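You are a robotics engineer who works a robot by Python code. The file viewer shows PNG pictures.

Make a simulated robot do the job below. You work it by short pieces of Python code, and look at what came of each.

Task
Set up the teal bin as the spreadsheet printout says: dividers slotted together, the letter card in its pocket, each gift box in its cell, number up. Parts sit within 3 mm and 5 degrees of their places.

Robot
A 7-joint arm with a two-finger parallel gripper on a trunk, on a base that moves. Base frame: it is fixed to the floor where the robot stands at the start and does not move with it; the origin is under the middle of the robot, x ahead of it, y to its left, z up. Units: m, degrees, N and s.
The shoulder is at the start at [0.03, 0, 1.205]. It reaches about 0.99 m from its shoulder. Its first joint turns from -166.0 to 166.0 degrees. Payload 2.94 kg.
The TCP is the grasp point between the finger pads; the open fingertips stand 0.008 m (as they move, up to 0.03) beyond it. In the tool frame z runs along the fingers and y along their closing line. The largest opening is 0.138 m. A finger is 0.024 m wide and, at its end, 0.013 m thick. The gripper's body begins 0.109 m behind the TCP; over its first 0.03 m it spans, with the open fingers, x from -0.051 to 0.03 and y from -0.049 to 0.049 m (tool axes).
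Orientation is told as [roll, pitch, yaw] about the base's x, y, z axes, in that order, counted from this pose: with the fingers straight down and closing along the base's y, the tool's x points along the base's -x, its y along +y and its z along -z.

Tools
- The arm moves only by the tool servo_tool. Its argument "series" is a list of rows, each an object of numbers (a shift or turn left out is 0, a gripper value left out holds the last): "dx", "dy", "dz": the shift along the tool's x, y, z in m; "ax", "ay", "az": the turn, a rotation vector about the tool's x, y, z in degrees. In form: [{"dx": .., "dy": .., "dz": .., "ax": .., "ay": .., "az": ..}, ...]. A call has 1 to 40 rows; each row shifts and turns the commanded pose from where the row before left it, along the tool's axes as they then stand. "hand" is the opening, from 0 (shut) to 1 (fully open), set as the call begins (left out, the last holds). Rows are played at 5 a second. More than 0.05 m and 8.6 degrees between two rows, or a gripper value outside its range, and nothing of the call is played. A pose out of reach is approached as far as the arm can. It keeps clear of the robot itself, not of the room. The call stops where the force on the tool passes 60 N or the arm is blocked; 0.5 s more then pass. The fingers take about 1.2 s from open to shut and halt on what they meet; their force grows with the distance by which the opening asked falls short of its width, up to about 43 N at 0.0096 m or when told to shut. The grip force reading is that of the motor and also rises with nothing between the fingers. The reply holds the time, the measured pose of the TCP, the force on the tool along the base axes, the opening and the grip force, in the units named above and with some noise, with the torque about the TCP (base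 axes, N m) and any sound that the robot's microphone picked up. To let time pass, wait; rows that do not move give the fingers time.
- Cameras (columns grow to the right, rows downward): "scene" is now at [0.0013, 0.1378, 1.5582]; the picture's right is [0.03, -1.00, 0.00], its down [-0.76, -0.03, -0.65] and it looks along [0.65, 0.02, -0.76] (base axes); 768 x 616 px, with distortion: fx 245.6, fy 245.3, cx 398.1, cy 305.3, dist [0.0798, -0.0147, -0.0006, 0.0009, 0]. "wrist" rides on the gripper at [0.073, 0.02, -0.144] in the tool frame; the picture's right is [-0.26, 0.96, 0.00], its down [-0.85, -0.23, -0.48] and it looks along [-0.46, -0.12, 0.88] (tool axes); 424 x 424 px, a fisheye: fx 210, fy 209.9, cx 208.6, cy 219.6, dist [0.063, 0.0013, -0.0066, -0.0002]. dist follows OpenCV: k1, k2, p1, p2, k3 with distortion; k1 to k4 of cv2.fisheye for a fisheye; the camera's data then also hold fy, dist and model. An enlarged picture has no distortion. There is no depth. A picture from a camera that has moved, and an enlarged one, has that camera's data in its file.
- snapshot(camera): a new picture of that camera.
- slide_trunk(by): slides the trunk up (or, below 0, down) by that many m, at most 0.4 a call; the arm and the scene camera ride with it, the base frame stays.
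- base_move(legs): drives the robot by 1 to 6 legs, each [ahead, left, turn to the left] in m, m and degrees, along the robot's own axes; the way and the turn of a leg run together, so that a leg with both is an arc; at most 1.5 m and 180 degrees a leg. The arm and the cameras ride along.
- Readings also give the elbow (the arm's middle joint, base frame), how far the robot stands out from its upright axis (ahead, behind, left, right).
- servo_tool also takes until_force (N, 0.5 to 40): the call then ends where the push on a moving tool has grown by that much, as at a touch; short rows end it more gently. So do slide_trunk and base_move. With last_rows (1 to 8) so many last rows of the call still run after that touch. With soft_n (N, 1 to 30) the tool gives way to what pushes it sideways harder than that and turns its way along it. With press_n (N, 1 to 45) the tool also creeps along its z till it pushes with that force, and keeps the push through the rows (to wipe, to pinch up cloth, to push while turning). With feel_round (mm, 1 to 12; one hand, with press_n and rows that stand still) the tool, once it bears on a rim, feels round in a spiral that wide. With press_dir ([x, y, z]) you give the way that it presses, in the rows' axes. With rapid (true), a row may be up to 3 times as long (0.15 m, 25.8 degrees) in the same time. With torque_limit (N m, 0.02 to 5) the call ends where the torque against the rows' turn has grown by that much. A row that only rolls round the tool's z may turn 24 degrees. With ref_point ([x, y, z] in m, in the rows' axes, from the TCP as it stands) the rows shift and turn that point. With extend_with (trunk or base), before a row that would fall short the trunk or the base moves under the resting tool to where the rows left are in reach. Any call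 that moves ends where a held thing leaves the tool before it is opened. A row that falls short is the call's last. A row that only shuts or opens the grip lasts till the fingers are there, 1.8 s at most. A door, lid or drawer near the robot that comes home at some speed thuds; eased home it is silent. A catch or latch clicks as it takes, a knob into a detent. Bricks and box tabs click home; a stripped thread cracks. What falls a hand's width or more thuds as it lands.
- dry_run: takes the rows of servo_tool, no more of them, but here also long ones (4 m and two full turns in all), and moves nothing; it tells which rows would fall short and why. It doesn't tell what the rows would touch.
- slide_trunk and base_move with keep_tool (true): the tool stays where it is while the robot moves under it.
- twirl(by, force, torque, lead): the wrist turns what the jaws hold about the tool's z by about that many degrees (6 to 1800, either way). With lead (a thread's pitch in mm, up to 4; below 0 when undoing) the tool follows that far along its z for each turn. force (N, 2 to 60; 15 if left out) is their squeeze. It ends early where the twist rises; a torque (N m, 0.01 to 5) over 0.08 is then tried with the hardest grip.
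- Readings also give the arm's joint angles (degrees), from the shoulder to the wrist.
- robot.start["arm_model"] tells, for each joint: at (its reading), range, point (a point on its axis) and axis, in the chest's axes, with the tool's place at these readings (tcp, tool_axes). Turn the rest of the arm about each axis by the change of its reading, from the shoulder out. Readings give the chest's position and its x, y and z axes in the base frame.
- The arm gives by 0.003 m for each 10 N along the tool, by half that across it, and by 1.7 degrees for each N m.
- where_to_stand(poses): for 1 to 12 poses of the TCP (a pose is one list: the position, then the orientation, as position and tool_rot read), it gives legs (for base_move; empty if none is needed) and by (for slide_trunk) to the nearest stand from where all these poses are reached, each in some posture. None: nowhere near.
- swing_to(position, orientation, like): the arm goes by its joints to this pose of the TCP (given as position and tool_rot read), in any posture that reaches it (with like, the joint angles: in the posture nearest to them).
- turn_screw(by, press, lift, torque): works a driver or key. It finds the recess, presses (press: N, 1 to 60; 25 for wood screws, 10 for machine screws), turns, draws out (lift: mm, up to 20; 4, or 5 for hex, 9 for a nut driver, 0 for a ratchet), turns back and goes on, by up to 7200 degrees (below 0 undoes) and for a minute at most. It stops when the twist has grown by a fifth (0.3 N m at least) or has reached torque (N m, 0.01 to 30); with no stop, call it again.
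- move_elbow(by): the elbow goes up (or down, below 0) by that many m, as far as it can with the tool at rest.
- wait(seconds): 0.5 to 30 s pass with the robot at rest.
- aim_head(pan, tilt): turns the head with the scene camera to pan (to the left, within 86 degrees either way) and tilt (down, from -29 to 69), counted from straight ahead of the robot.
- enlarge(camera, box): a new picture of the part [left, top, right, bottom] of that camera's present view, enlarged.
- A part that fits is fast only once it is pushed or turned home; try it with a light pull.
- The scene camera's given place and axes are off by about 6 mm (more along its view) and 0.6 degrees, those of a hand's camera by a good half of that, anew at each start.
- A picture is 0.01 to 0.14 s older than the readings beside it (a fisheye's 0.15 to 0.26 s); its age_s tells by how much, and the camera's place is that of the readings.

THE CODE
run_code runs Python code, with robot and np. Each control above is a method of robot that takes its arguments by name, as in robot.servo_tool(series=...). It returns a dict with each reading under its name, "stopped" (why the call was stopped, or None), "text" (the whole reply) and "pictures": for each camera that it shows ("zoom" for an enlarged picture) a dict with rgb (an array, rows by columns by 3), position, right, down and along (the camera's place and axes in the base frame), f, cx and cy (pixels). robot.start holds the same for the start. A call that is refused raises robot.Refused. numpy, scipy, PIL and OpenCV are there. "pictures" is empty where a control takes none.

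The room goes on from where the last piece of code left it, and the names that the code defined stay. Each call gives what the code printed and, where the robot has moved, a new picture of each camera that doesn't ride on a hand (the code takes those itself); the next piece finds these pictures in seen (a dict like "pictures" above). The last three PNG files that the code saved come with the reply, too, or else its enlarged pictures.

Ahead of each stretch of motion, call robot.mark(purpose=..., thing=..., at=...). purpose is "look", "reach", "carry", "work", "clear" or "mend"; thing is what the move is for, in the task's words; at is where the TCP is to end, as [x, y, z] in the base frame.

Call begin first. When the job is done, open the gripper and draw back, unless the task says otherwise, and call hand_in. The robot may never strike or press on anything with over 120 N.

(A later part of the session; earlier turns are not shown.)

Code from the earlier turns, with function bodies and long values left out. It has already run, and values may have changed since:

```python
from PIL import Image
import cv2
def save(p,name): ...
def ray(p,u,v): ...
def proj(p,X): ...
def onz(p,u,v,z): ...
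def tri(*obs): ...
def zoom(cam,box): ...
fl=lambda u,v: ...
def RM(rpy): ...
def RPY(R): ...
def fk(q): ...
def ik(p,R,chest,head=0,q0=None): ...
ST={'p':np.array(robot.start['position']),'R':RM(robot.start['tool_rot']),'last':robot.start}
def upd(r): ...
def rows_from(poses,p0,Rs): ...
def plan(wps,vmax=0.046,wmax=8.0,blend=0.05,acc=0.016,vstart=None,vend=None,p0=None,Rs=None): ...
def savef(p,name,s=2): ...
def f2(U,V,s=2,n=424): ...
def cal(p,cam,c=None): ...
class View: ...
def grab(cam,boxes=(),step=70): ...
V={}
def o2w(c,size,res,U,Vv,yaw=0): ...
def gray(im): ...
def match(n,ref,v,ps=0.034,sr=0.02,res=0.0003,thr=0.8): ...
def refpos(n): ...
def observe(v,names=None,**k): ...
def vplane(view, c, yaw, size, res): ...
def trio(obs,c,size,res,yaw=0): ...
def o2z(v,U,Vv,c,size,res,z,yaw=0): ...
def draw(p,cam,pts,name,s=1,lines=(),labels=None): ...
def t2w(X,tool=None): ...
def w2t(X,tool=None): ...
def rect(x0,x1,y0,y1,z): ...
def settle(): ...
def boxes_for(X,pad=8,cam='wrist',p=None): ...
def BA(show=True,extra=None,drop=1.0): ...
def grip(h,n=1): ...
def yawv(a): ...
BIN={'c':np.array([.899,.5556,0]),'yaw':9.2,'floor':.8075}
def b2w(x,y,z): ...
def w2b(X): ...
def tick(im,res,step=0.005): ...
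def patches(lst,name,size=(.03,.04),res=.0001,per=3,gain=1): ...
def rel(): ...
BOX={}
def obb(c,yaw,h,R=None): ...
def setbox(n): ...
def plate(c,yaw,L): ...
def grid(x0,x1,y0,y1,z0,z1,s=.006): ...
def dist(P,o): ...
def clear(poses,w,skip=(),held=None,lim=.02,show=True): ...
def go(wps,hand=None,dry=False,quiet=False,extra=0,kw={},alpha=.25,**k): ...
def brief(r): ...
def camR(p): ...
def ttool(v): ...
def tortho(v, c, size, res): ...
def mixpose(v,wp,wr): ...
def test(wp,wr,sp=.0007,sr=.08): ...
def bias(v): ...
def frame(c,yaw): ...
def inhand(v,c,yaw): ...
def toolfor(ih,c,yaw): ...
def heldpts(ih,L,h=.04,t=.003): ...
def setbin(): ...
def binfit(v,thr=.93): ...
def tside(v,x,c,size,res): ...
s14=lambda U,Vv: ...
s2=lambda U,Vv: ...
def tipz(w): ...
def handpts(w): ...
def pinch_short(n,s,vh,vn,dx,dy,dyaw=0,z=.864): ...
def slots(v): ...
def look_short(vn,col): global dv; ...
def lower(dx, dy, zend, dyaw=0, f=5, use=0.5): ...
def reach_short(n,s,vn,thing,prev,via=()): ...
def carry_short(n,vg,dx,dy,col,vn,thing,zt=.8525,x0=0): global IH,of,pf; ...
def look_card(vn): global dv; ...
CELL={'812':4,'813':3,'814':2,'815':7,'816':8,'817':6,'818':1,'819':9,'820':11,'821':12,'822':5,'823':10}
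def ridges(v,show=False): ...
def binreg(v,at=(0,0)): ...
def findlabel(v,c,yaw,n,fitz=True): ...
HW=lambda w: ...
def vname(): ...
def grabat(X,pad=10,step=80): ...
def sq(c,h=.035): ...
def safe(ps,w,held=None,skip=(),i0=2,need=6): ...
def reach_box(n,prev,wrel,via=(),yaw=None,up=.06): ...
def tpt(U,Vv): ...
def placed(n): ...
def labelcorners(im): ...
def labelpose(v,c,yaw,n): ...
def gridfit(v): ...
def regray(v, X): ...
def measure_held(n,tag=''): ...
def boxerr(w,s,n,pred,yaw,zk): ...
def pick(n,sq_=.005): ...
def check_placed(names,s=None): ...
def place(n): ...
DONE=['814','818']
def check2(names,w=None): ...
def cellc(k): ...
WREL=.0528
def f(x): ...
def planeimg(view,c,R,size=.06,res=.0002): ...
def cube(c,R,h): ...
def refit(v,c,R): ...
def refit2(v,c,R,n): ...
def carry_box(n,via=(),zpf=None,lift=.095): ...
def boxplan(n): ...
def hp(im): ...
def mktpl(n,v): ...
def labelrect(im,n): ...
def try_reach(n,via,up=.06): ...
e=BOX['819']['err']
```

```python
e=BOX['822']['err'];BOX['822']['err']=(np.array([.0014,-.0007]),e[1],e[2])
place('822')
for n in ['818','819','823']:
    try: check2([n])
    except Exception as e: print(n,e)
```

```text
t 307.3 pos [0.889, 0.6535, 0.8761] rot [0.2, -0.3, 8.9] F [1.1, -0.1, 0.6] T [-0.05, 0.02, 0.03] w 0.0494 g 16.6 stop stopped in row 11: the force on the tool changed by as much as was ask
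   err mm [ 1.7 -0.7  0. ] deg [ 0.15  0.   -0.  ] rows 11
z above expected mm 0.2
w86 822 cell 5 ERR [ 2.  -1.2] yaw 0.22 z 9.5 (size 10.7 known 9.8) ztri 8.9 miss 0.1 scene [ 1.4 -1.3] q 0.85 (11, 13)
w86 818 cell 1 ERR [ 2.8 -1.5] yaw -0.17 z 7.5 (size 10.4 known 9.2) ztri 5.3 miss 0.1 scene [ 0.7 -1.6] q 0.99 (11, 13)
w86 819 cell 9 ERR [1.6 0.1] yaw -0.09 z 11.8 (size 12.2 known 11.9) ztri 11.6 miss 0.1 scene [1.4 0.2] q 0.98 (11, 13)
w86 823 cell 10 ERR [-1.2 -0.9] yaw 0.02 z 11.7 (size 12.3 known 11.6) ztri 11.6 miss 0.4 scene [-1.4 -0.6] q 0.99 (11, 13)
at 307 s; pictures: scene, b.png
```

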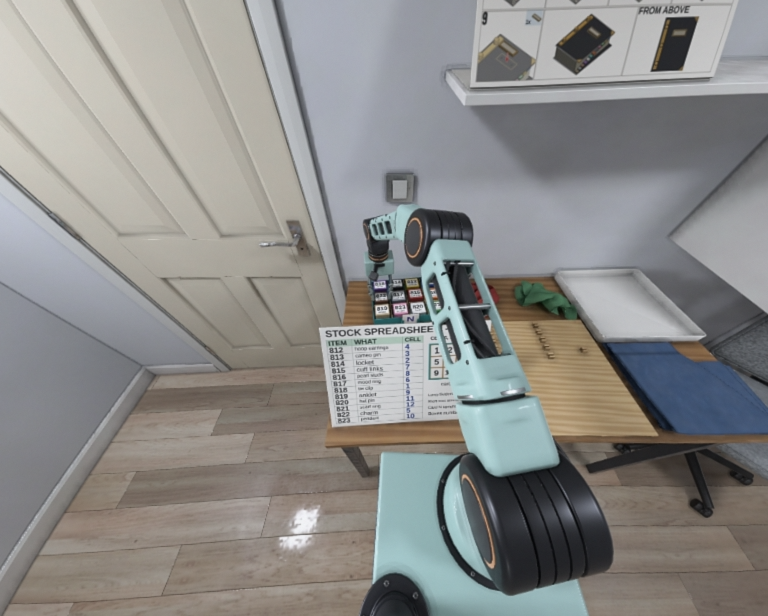

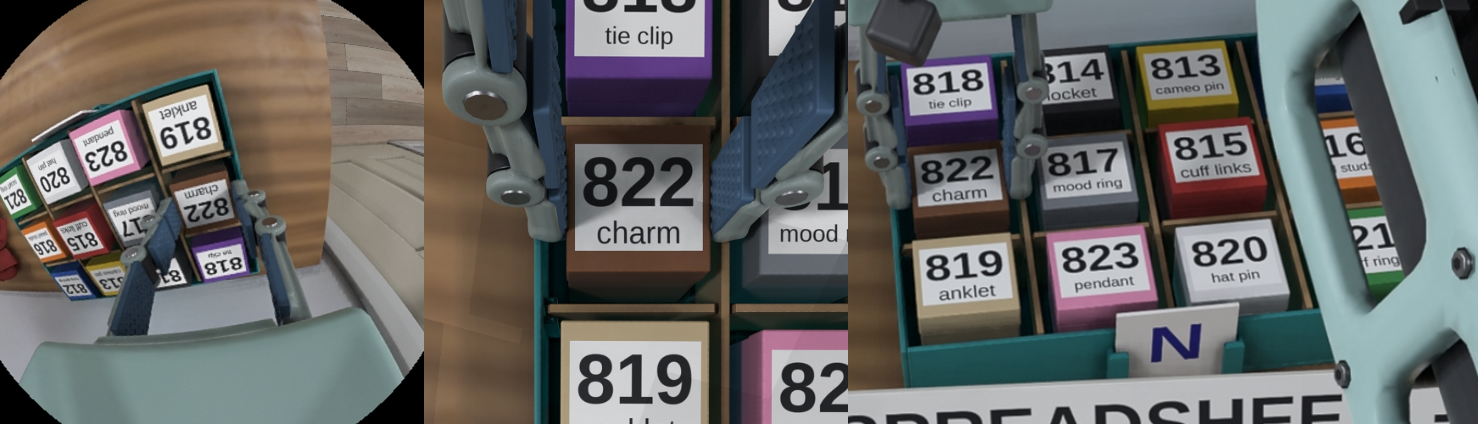

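```python
FROM={'818':41,'814':53,'813':57,'812':57,'821':61,'816':65,'820':69,'815':73,'823':77,'817':81,'819':85}
WS=[k for k in V if k[0]=='w' and k[1:].isdigit() and int(k[1:])>=41 and V[k].tool[0][0]>.8]
RAY={}
def getray(v,n):
    if (v,n) in RAY: return RAY[v,n]
    zk=BOX[n]['c'][2]-.8528;r=None
    try:
        c,yw,sc,s1=findlabel(v,b2w(*cellc(CELL[n]),.846+zk),BIN['yaw'],n,fitz=False)
        if sc>.88 and abs(s1-36.25)<.6:
            o,x,gy,nn=regray(v,c);r=(o,x,sc,s1,yw-BIN['yaw']-gy,nn)
    except Exception as e: pass
    RAY[v,n]=r;return r
at=lambda o,x,z:(o+(x-o)*(z-o[2])/(x[2]-o[2]))[:2]
def multi(n,vs,show=True):
    zk=BOX[n]['c'][2]-.8528;A=[];B=[];cc=cellc(CELL[n])
    for v in vs:
        r=getray(v,n)
        if r is None: continue
        o,x=r[:2];p0=at(o,x,0);d=at(o,x,1)-p0;sg=.0005*np.sqrt(1+d@d)
        if show: print('   ',v,'at zk',((p0+d*zk-cc)*1000).round(1),'slope',d.round(2),r[2],r[3],round(r[4],1),r[5])
        A+=[np.array([1,0,-d[0]])/sg,np.array([0,1,-d[1]])/sg];B+=[p0[0]/sg,p0[1]/sg]
    A.append(np.array([0,0,1])/.001);B.append(zk/.001)
    s=np.linalg.lstsq(np.array(A),np.array(B),rcond=None)[0]
    print(n,'cell',CELL[n],'err',((s[:2]-cc)*1000).round(1),'norm',(np.linalg.norm(s[:2]-cc)*1000).round(1),'z',round(s[2]*1000,1),'zk',round(zk*1000,1),'views',(len(A)-1)//2)
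for n in ['818','814','813','812']:
    multi(n,[w for w in WS if int(w[1:])>=FROM[n]]+['s67','s83'])
```

```text
oorly conditioned
  for _ in range(3): m=np.polyfit(P[keep,0],P[keep,1],1);keep=np.abs(np.polyval(m,P[:,0])-P[:,1])<1
code66:14: RankWarning: Polyfit may be poorly conditioned
  for _ in range(3): m=np.polyfit(P[keep,0],P[keep,1],1);keep=np.abs(np.polyval(m,P[:,0])-P[:,1])<1
code66:14: RankWarning: Polyfit may be poorly conditioned
  for _ in range(3): m=np.polyfit(P[keep,0],P[keep,1],1);keep=np.abs(np.polyval(m,P[:,0])-P[:,1])<1
code66:14: RankWarning: Polyfit may be poorly conditioned
  for _ in range(3): m=np.polyfit(P[keep,0],P[keep,1],1);keep=np.abs(np.polyval(m,P[:,0])-P[:,1])<1
    w53 at zk [ 0.9 -0.5] slope [-0.47 -0.92] 0.89 36.5 -0.6 (16, 17)
    w54 at zk [ 0.8 -0.6] slope [-0.59 -1.15] 0.9 36.3 -0.6 (15, 15)
    w70 at zk [ 0.7 -1.3] slope [-0.84 -0.68] 0.89 36.6 0.1 (10, 15)
code66:14: RankWarning: Polyfit may be poorly conditioned
  for _ in range(3): m=np.polyfit(P[keep,0],P[keep,1],1);keep=np.abs(np.polyval(m,P[:,0])-P[:,1])<1
code66:14: RankWarning: Polyfit may be poorly conditioned
  for _ in range(3): m=np.polyfit(P[keep,0],P[keep,1],1);keep=np.abs(np.polyval(m,P[:,0])-P[:,1])<1
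code66:14: RankWarning: Polyfit may be poorly conditioned
  for _ in range(3): m=np.polyfit(P[keep,0],P[keep,1],1);keep=np.abs(np.polyval(m,P[:,0])-P[:,1])<1
code66:14: RankWarning: Polyfit may be poorly conditioned
  for _ in range(3): m=np.polyfit(P[keep,0],P[keep,1],1);keep=np.abs(np.polyval(m,P[:,0])-P[:,1])<1
code66:14: RankWarning: Polyfit may be poorly conditioned
  for _ in range(3): m=np.polyfit(P[keep,0],P[keep,1],1);keep=np.abs(np.polyval(m,P[:,0])-P[:,1])<1
code66:14: RankWarning: Polyfit may be poorly conditioned
  for _ in range(3): m=np.polyfit(P[keep,0],P[keep,1],1);keep=np.abs(np.polyval(m,P[:,0])-P[:,1])<1
code66:14: RankWarning: Polyfit may be poorly conditioned
  for _ in range(3): m=np.polyfit(P[keep,0],P[keep,1],1);keep=np.abs(np.polyval(m,P[:,0])-P[:,1])<1
code66:14: RankWarning: Polyfit may be poorly conditioned
  for _ in range(3): m=np.polyfit(P[keep,0],P[keep,1],1);keep=np.abs(np.polyval(m,P[:,0])-P[:,1])<1
code66:14: RankWarning: Polyfit may be poorly conditioned
  for _ in range(3): m=np.polyfit(P[keep,0],P[keep,1],1);keep=np.abs(np.polyval(m,P[:,0])-P[:,1])<1
code66:14: RankWarning: Polyfit may be poorly conditioned
  for _ in range(3): m=np.polyfit(P[keep,0],P[keep,1],1);keep=np.abs(np.polyval(m,P[:,0])-P[:,1])<1
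code66:14: RankWarning: Polyfit may be poorly conditioned
  for _ in range(3): m=np.polyfit(P[keep,0],P[keep,1],1);keep=np.abs(np.polyval(m,P[:,0])-P[:,1])<1
code66:14: RankWarning: Polyfit may be poorly conditioned
  for _ in range(3): m=np.polyfit(P[keep,0],P[keep,1],1);keep=np.abs(np.polyval(m,P[:,0])-P[:,1])<1
code66:14: RankWarning: Polyfit may be poorly conditioned
  for _ in range(3): m=np.polyfit(P[keep,0],P[keep,1],1);keep=np.abs(np.polyval(m,P[:,0])-P[:,1])<1
code66:14: RankWarning: Polyfit may be poorly conditioned
  for _ in range(3): m=np.polyfit(P[keep,0],P[keep,1],1);keep=np.abs(np.polyval(m,P[:,0])-P[:,1])<1
code66:14: RankWarning: Polyfit may be poorly conditioned
  for _ in range(3): m=np.polyfit(P[keep,0],P[keep,1],1);keep=np.abs(np.polyval(m,P[:,0])-P[:,1])<1
code66:14: RankWarning: Polyfit may be poorly conditioned
  for _ in range(3): m=np.polyfit(P[keep,0],P[keep,1],1);keep=np.abs(np.polyval(m,P[:,0])-P[:,1])<1
    w86 at zk [ 1.4 -1.2] slope [-0.85  0.13] 0.98 36.5 -0.2 (11, 13)
    s67 at zk [ 1.3 -1.6] slope [-1.01  0.03] 0.96 36.4 -0.4 (14, 18)
    s83 at zk [ 0.8 -1.6] slope [-1.01  0.03] 0.96 36.4 -0.3 (8, 18)
818 cell 1 err [ 0.6 -1.3] norm 1.4 z 9.7 zk 9.2 views 7
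    w53 at zk [0.9 0.3] slope [-0.47 -0.58] 0.91 36.5 -0.5 (16, 17)
    w54 at zk [0.8 0.1] slope [-0.6  -0.72] 0.9 36.4 -0.6 (15, 15)
    w62 at zk [ 1.5 -0.1] slope [-0.86 -0.68] 0.89 36.8 0.0 (15, 16)
    w78 at zk [ 1.2 -0.2] slope [-0.87  0.14] 0.99 36.4 0.0 (13, 13)
    s67 at zk [ 1.3 -0.4] slope [-1.01  0.12] 0.97 36.4 0.1 (14, 18)
    s83 at zk [ 0.7 -0.4] slope [-1.01  0.12] 0.97 36.5 0.1 (8, 18)
814 cell 2 err [ 0.8 -0.2] norm 0.8 z 10.0 zk 9.6 views 6
code66:14: RankWarning: Polyfit may be poorly conditioned
  for _ in range(3): m=np.polyfit(P[keep,0],P[keep,1],1);keep=np.abs(np.polyval(m,P[:,0])-P[:,1])<1
code66:14: RankWarning: Polyfit may be poorly conditioned
  for _ in range(3): m=np.polyfit(P[keep,0],P[keep,1],1);keep=np.abs(np.polyval(m,P[:,0])-P[:,1])<1
    w70 at zk [-0.8  1.4] slope [-0.83  0.12] 0.97 36.3 -0.7 (10, 15)
code66:14: RankWarning: Polyfit may be poorly conditioned
  for _ in range(3): m=np.polyfit(P[keep,0],P[keep,1],1);keep=np.abs(np.polyval(m,P[:,0])-P[:,1])<1
code66:14: RankWarning: Polyfit may be poorly conditioned
  for _ in range(3): m=np.polyfit(P[keep,0],P[keep,1],1);keep=np.abs(np.polyval(m,P[:,0])-P[:,1])<1
code66:14: RankWarning: Polyfit may be poorly conditioned
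  for _ in range(3): m=np.polyfit(P[keep,0],P[keep,1],1);keep=np.abs(np.polyval(m,P[:,0])-P[:,1])<1
code66:14: RankWarning: Polyfit may be poorly conditioned
  for _ in range(3): m=np.polyfit(P[keep,0],P[keep,1],1);keep=np.abs(np.polyval(m,P[:,0])-P[:,1])<1
code66:14: RankWarning: Polyfit may be poorly conditioned
  for _ in range(3): m=np.polyfit(P[keep,0],P[keep,1],1);keep=np.abs(np.polyval(m,P[:,0])-P[:,1])<1
code66:14: RankWarning: Polyfit may be poorly conditioned
  for _ in range(3): m=np.polyfit(P[keep,0],P[keep,1],1);keep=np.abs(np.polyval(m,P[:,0])-P[:,1])<1
code66:14: RankWarning: Polyfit may be poorly conditioned
  for _ in range(3): m=np.polyfit(P[keep,0],P[keep,1],1);keep=np.abs(np.polyval(m,P[:,0])-P[:,1])<1
code66:14: RankWarning: Polyfit may be poorly conditioned
  for _ in range(3): m=np.polyfit(P[keep,0],P[keep,1],1);keep=np.abs(np.polyval(m,P[:,0])-P[:,1])<1
code66:14: RankWarning: Polyfit may be poorly conditioned
  for _ in range(3): m=np.polyfit(P[keep,0],P[keep,1],1);keep=np.abs(np.polyval(m,P[:,0])-P[:,1])<1
code66:14: RankWarning: Polyfit may be poorly conditioned
  for _ in range(3): m=np.polyfit(P[keep,0],P[keep,1],1);keep=np.abs(np.polyval(m,P[:,0])-P[:,1])<1
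code66:14: RankWarning: Polyfit may be poorly conditioned
  for _ in range(3): m=np.polyfit(P[keep,0],P[keep,1],1);keep=np.abs(np.polyval(m,P[:,0])-P[:,1])<1
code66:14: RankWarning: Polyfit may be poorly conditioned
  for _ in range(3): m=np.polyfit(P[keep,0],P[keep,1],1);keep=np.abs(np.polyval(m,P[:,0])-P[:,1])<1
code66:14: RankWarning: Polyfit may be poorly conditioned
  for _ in range(3): m=np.polyfit(P[keep,0],P[keep,1],1);keep=np.abs(np.polyval(m,P[:,0])-P[:,1])<1
code66:14: RankWarning: Polyfit may be poorly conditioned
  for _ in range(3): m=np.polyfit(P[keep,0],P[keep,1],1);keep=np.abs(np.polyval(m,P[:,0])-P[:,1])<1
code66:14: RankWarning: Polyfit may be poorly conditioned
  for _ in range(3): m=np.polyfit(P[keep,0],P[keep,1],1);keep=np.abs(np.polyval(m,P[:,0])-P[:,1])<1
    s67 at zk [-0.9  1.4] slope [-1.01  0.21] 0.96 36.3 -0.6 (14, 18)
    s83 at zk [-1.5  1.4] slope [-1.01  0.21] 0.96 36.3 -0.6 (8, 18)
813 cell 3 err [-0.9  1.4] norm 1.7 z 7.8 zk 7.9 views 3
code66:14: RankWarning: Polyfit may be poorly conditioned
  for _ in range(3): m=np.polyfit(P[keep,0],P[keep,1],1);keep=np.abs(np.polyval(m,P[:,0])-P[:,1])<1
code66:14: RankWarning: Polyfit may be poorly conditioned
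  for _ in range(3): m=np.polyfit(P[keep,0],P[keep,1],1);keep=np.abs(np.polyval(m,P[:,0])-P[:,1])<1
code66:14: RankWarning: Polyfit may be poorly conditioned
  for _ in range(3): m=np.polyfit(P[keep,0],P[keep,1],1);keep=np.abs(np.polyval(m,P[:,0])-P[:,1])<1
code66:14: RankWarning: Polyfit may be poorly conditioned
  for _ in range(3): m=np.polyfit(P[keep,0],P[keep,1],1);keep=np.abs(np.polyval(m,P[:,0])-P[:,1])<1
code66:14: RankWarning: Polyfit may be poorly conditioned
  for _ in range(3): m=np.polyfit(P[keep,0],P[keep,1],1);keep=np.abs(np.polyval(m,P[:,0])-P[:,1])<1
    s67 at zk [ 2.3 -0.5] slope [-1.01  0.31] 0.91 36.4 -1.6 (14, 18)
    s83 at zk [ 1.7 -0.6] slope [-1.01  0.31] 0.91 36.4 -1.6 (8, 18)
812 cell 4 err [ 2.  -0.5] norm 2.1 z 5.5 zk 5.5 views 2
at 307 s; pictures: none, as the robot has not moved
```

```python
import warnings;warnings.filterwarnings('ignore')
ex,ey=yawv(BIN['yaw']);t=ST['cp']-.0014*ex+.0011*ey
robot.mark(purpose='carry',thing='gift box 822 to cell 5',at=t.tolist())
go([(t,RPY(ST['cR']).tolist(),.002)],extra=2)
measure_held('822','x')
```

```text
t 308.0 pos [0.8862, 0.6529, 0.8761] rot [0.2, -0.3, 8.9] F [-0.3, 0.02, 0.26] T [0.02, 0.0, 0.01] w 0.0494 g 16.9 stop 
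   err mm [ 0. -2.  0.] deg [ 0.11  0.   -0.  ] rows 3
w87 822 cell 5 ERR [ 1.  -0.3] yaw 0.26 z 9.1 (size 10.3 known 9.8) ztri 8.2 miss 0.1 scene [-0.1 -0.5] q 0.87 (12, 13)
at 308 s; pictures: scene, b.png
```

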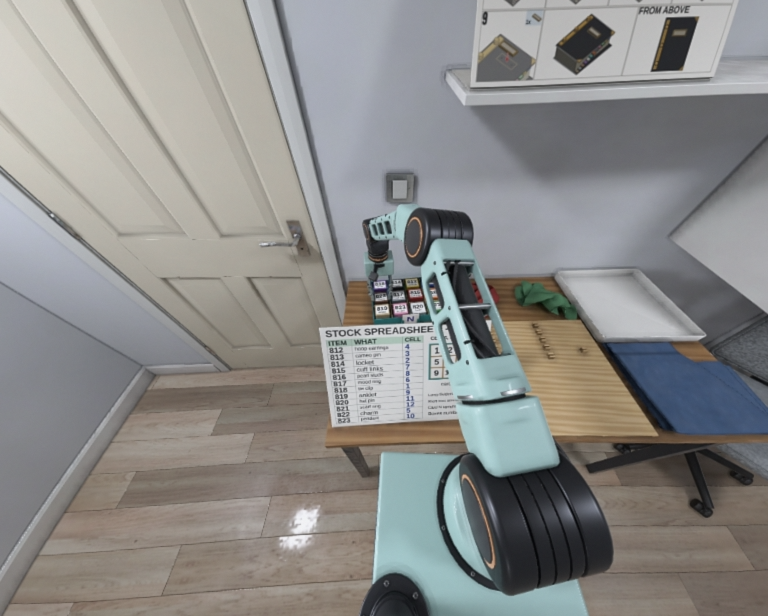

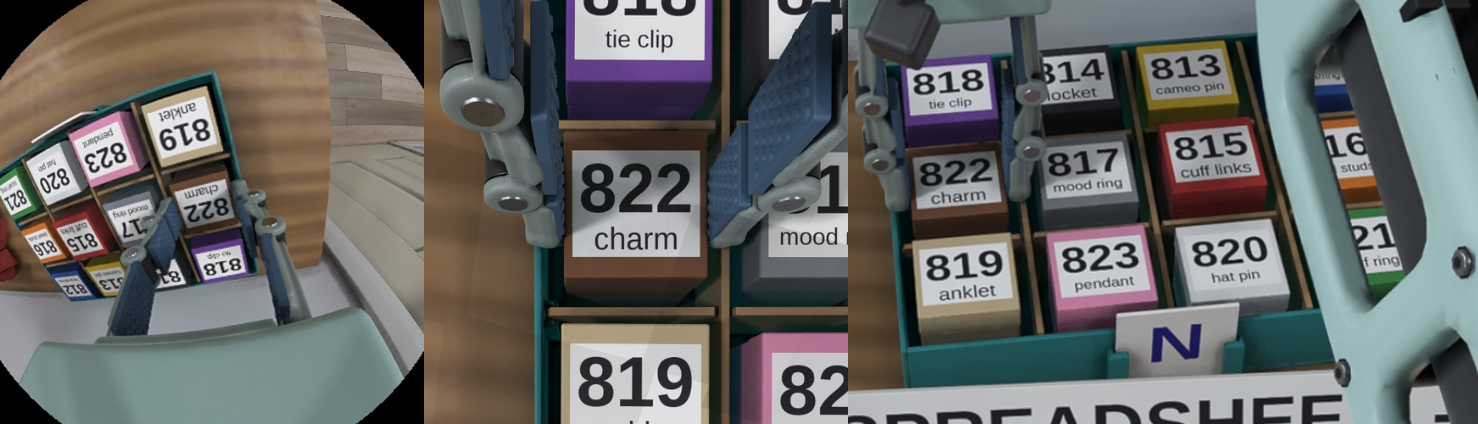

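```python
placed('822');DONE.append('822')
p=ST['cp'].copy();oc=RPY(ST['cR']).tolist();end=np.array([.85,.33,1.0])
w1=[(p+[0,0,.07],oc)];w2=[(end,[0,0,25])]
ps=go([(p+[0,0,.07],oc,.03)]+w2,dry=True,blend=.02);safe(ps[4:],.138,i0=0)
robot.mark(purpose='clear',thing='gift box 822 in cell 5',at=end.tolist())
grip(HW(WREL))
go(w1);go(w2,hand=1.,extra=2);print(ST['last']['joint angles'])
v='w'+vname();s='s'+v[1:]
V[v]=grabat([sq(b2w(0,0,.85),.15)],step=60);V[s]=grab('scene',[[362,265,452,330]],step=90)
check_placed(DONE)
Image.fromarray(np.hstack([cv2.resize(V[v].ortho(b2w(0,0,.855),(.26,.32),.0004,BIN['yaw']),(800,650)),cv2.resize(V[s].tiles[1]['rgb'][140:560,110:690],(898,650))])).save('a.png')
```

```text
12 rows every row is in reach
clear {}
t 308.5 pos [0.8863, 0.6528, 0.8761] rot [-0.4, -0.3, 8.9] F [0.36, -0.02, -0.27] T [0.01, -0.01, -0.02] w 0.0534 g 0.1 stop 
t 309.8 pos [0.8849, 0.6535, 0.9485] rot [-0.3, -0.4, 8.9] F [0.4, -0.4, 0.4] T [0.01, 0.0, -0.02] w 0.0534 g 0.0 stop 
   err mm [-1.3 -0.9  2.4] deg [-0.39 -0.18 -0.  ] rows 4
t 312.4 pos [0.8507, 0.332, 0.9999] rot [-0.1, 0.1, 24.8] F [0.26, 0.06, 0.01] T [0.01, -0.03, 0.06] w 0.1381 g 0.0 stop 
   err mm [ 0.7  2.  -0.1] deg [-0.13  0.05 -0.2 ] rows 12
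[22.8, 46.4, 20.5, 77.9, -17.2, 58.8, -24.0]
  placed 814 cell 2 err mm [ 0.8 -0.4] yaw 0.2 q 0.97 36.4
  placed 818 cell 1 err mm [ 0.8 -1.6] yaw -0.4 q 0.96 36.4
  placed 813 cell 3 err mm [-1.5  1.4] yaw -0.7 q 0.96 36.3
  placed 812 cell 4 err mm [ 1.7 -0.5] yaw -1.7 q 0.91 36.4
  placed 821 cell 12 err mm [-0.5  0.2] yaw 0.2 q 0.94 36.3
  placed 816 cell 8 err mm [-1.1 -0.7] yaw 0.5 q 0.96 36.3
  placed 820 cell 11 err mm [ 0.2 -0.3] yaw 0.3 q 0.97 36.0
  placed 815 cell 7 err mm [ 0.7 -1.3] yaw 0.3 q 0.95 36.3
  placed 823 cell 10 err mm [-1.4 -0.6] yaw -0.1 q 0.97 36.2
  placed 817 cell 6 err mm [ 1.2 -1.2] yaw -0.1 q 0.96 36.3
  placed 819 cell 9 err mm [1.4 0.2] yaw -0.2 q 0.98 36.2
  placed 822 cell 5 err mm [ 0.  -1.1] yaw 0.0 q 0.97 36.4
  grid [0.6 0.5] 8 18
at 312 s; pictures: scene, a.png
```

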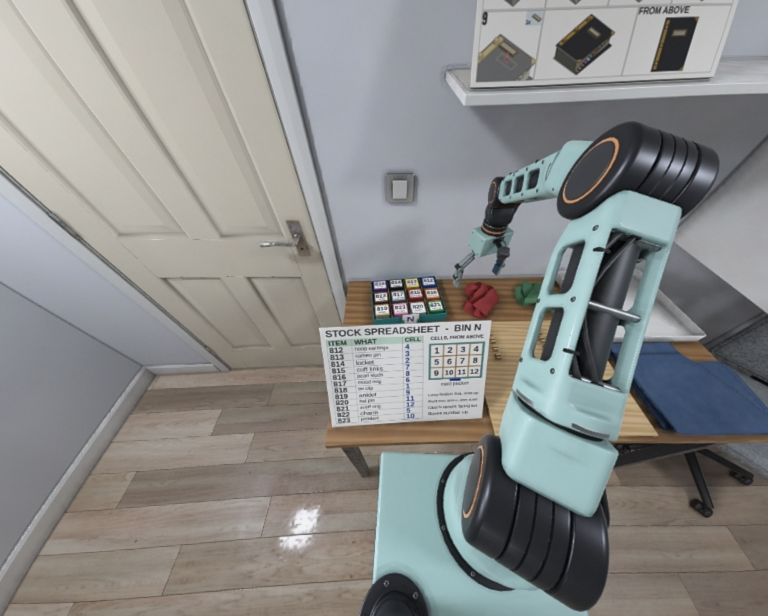

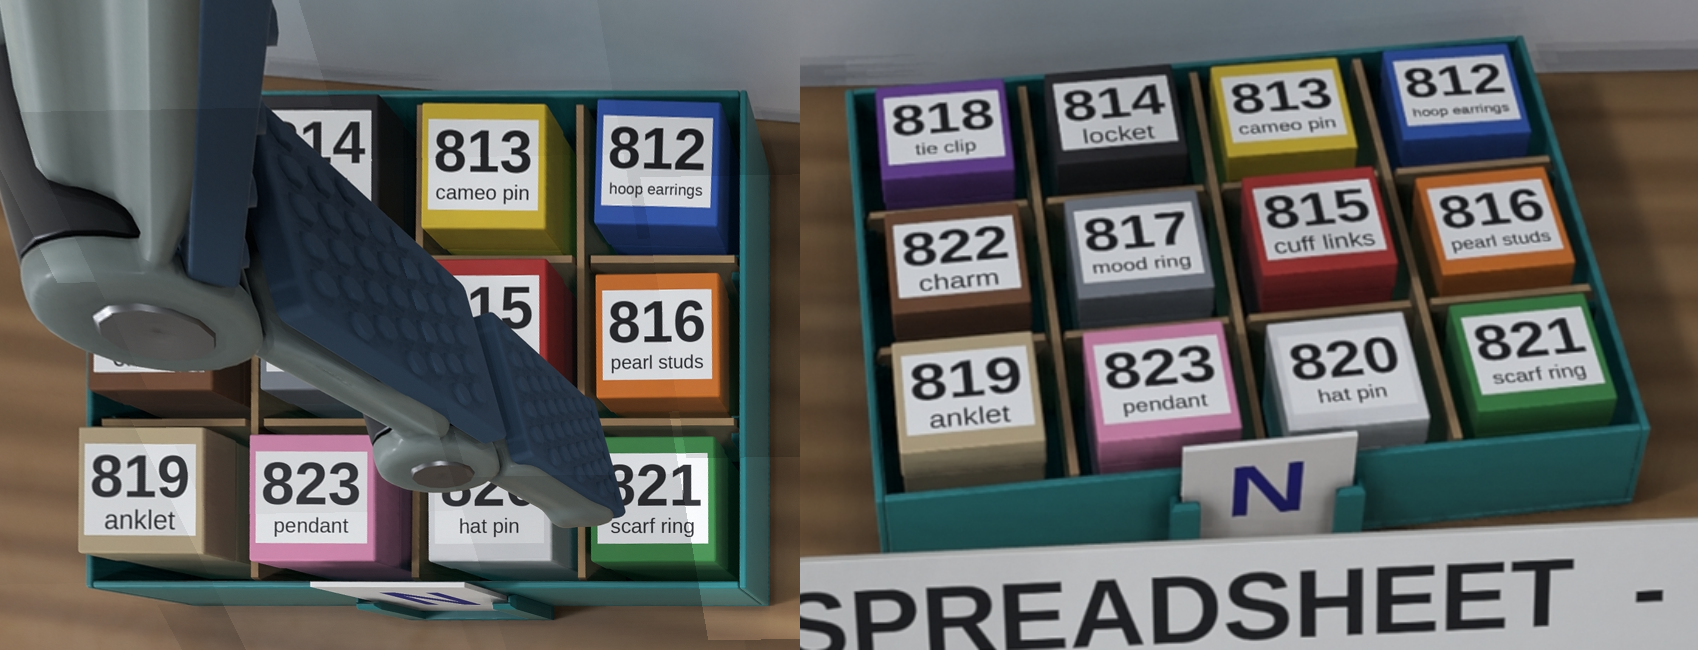

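```python
for n in ['812','813','816','819','823']:
    multi(n,[w for w in WS if int(w[1:])>=FROM[n] and n in('816','819','823')]+[v,s,'s67' if n in('812','813','816') else 's83'],show=(n=='812'))
z=robot.enlarge(camera='scene',box=[315,315,495,432])['pictures']['zoom']['rgb'];Image.fromarray(z).save('b.png')
```

```text
w88 at zk [ 2.3 -0.3] slope [-0.78 -0.37] 0.89 36.3 -1.6 (7, 11)
    s88 at zk [ 1.7 -0.5] slope [-1.01  0.31] 0.91 36.4 -1.7 (8, 18)
    s67 at zk [ 2.3 -0.5] slope [-1.01  0.31] 0.91 36.4 -1.6 (14, 18)
812 cell 4 err [ 2.  -0.4] norm 2.1 z 5.6 zk 5.5 views 3
813 cell 3 err [-1.1  1.4] norm 1.8 z 7.9 zk 7.9 views 3
816 cell 8 err [-0.9 -0.6] norm 1.1 z 6.0 zk 5.8 views 5
819 cell 9 err [1.7 0.2] norm 1.7 z 11.9 zk 11.9 views 5
823 cell 10 err [-1.2 -0.4] norm 1.3 z 11.9 zk 11.6 views 7
at 312 s; pictures: b.png
```

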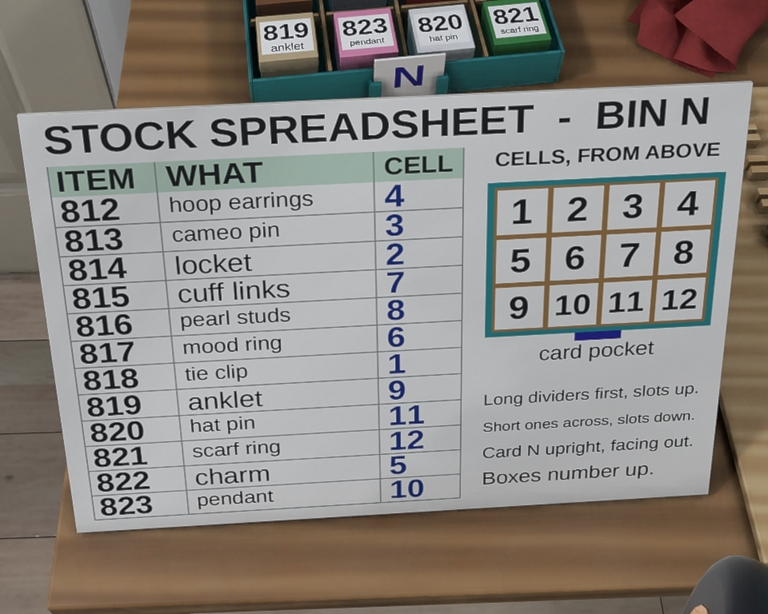

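Request:
hand_in()

```text
Handed in.
```

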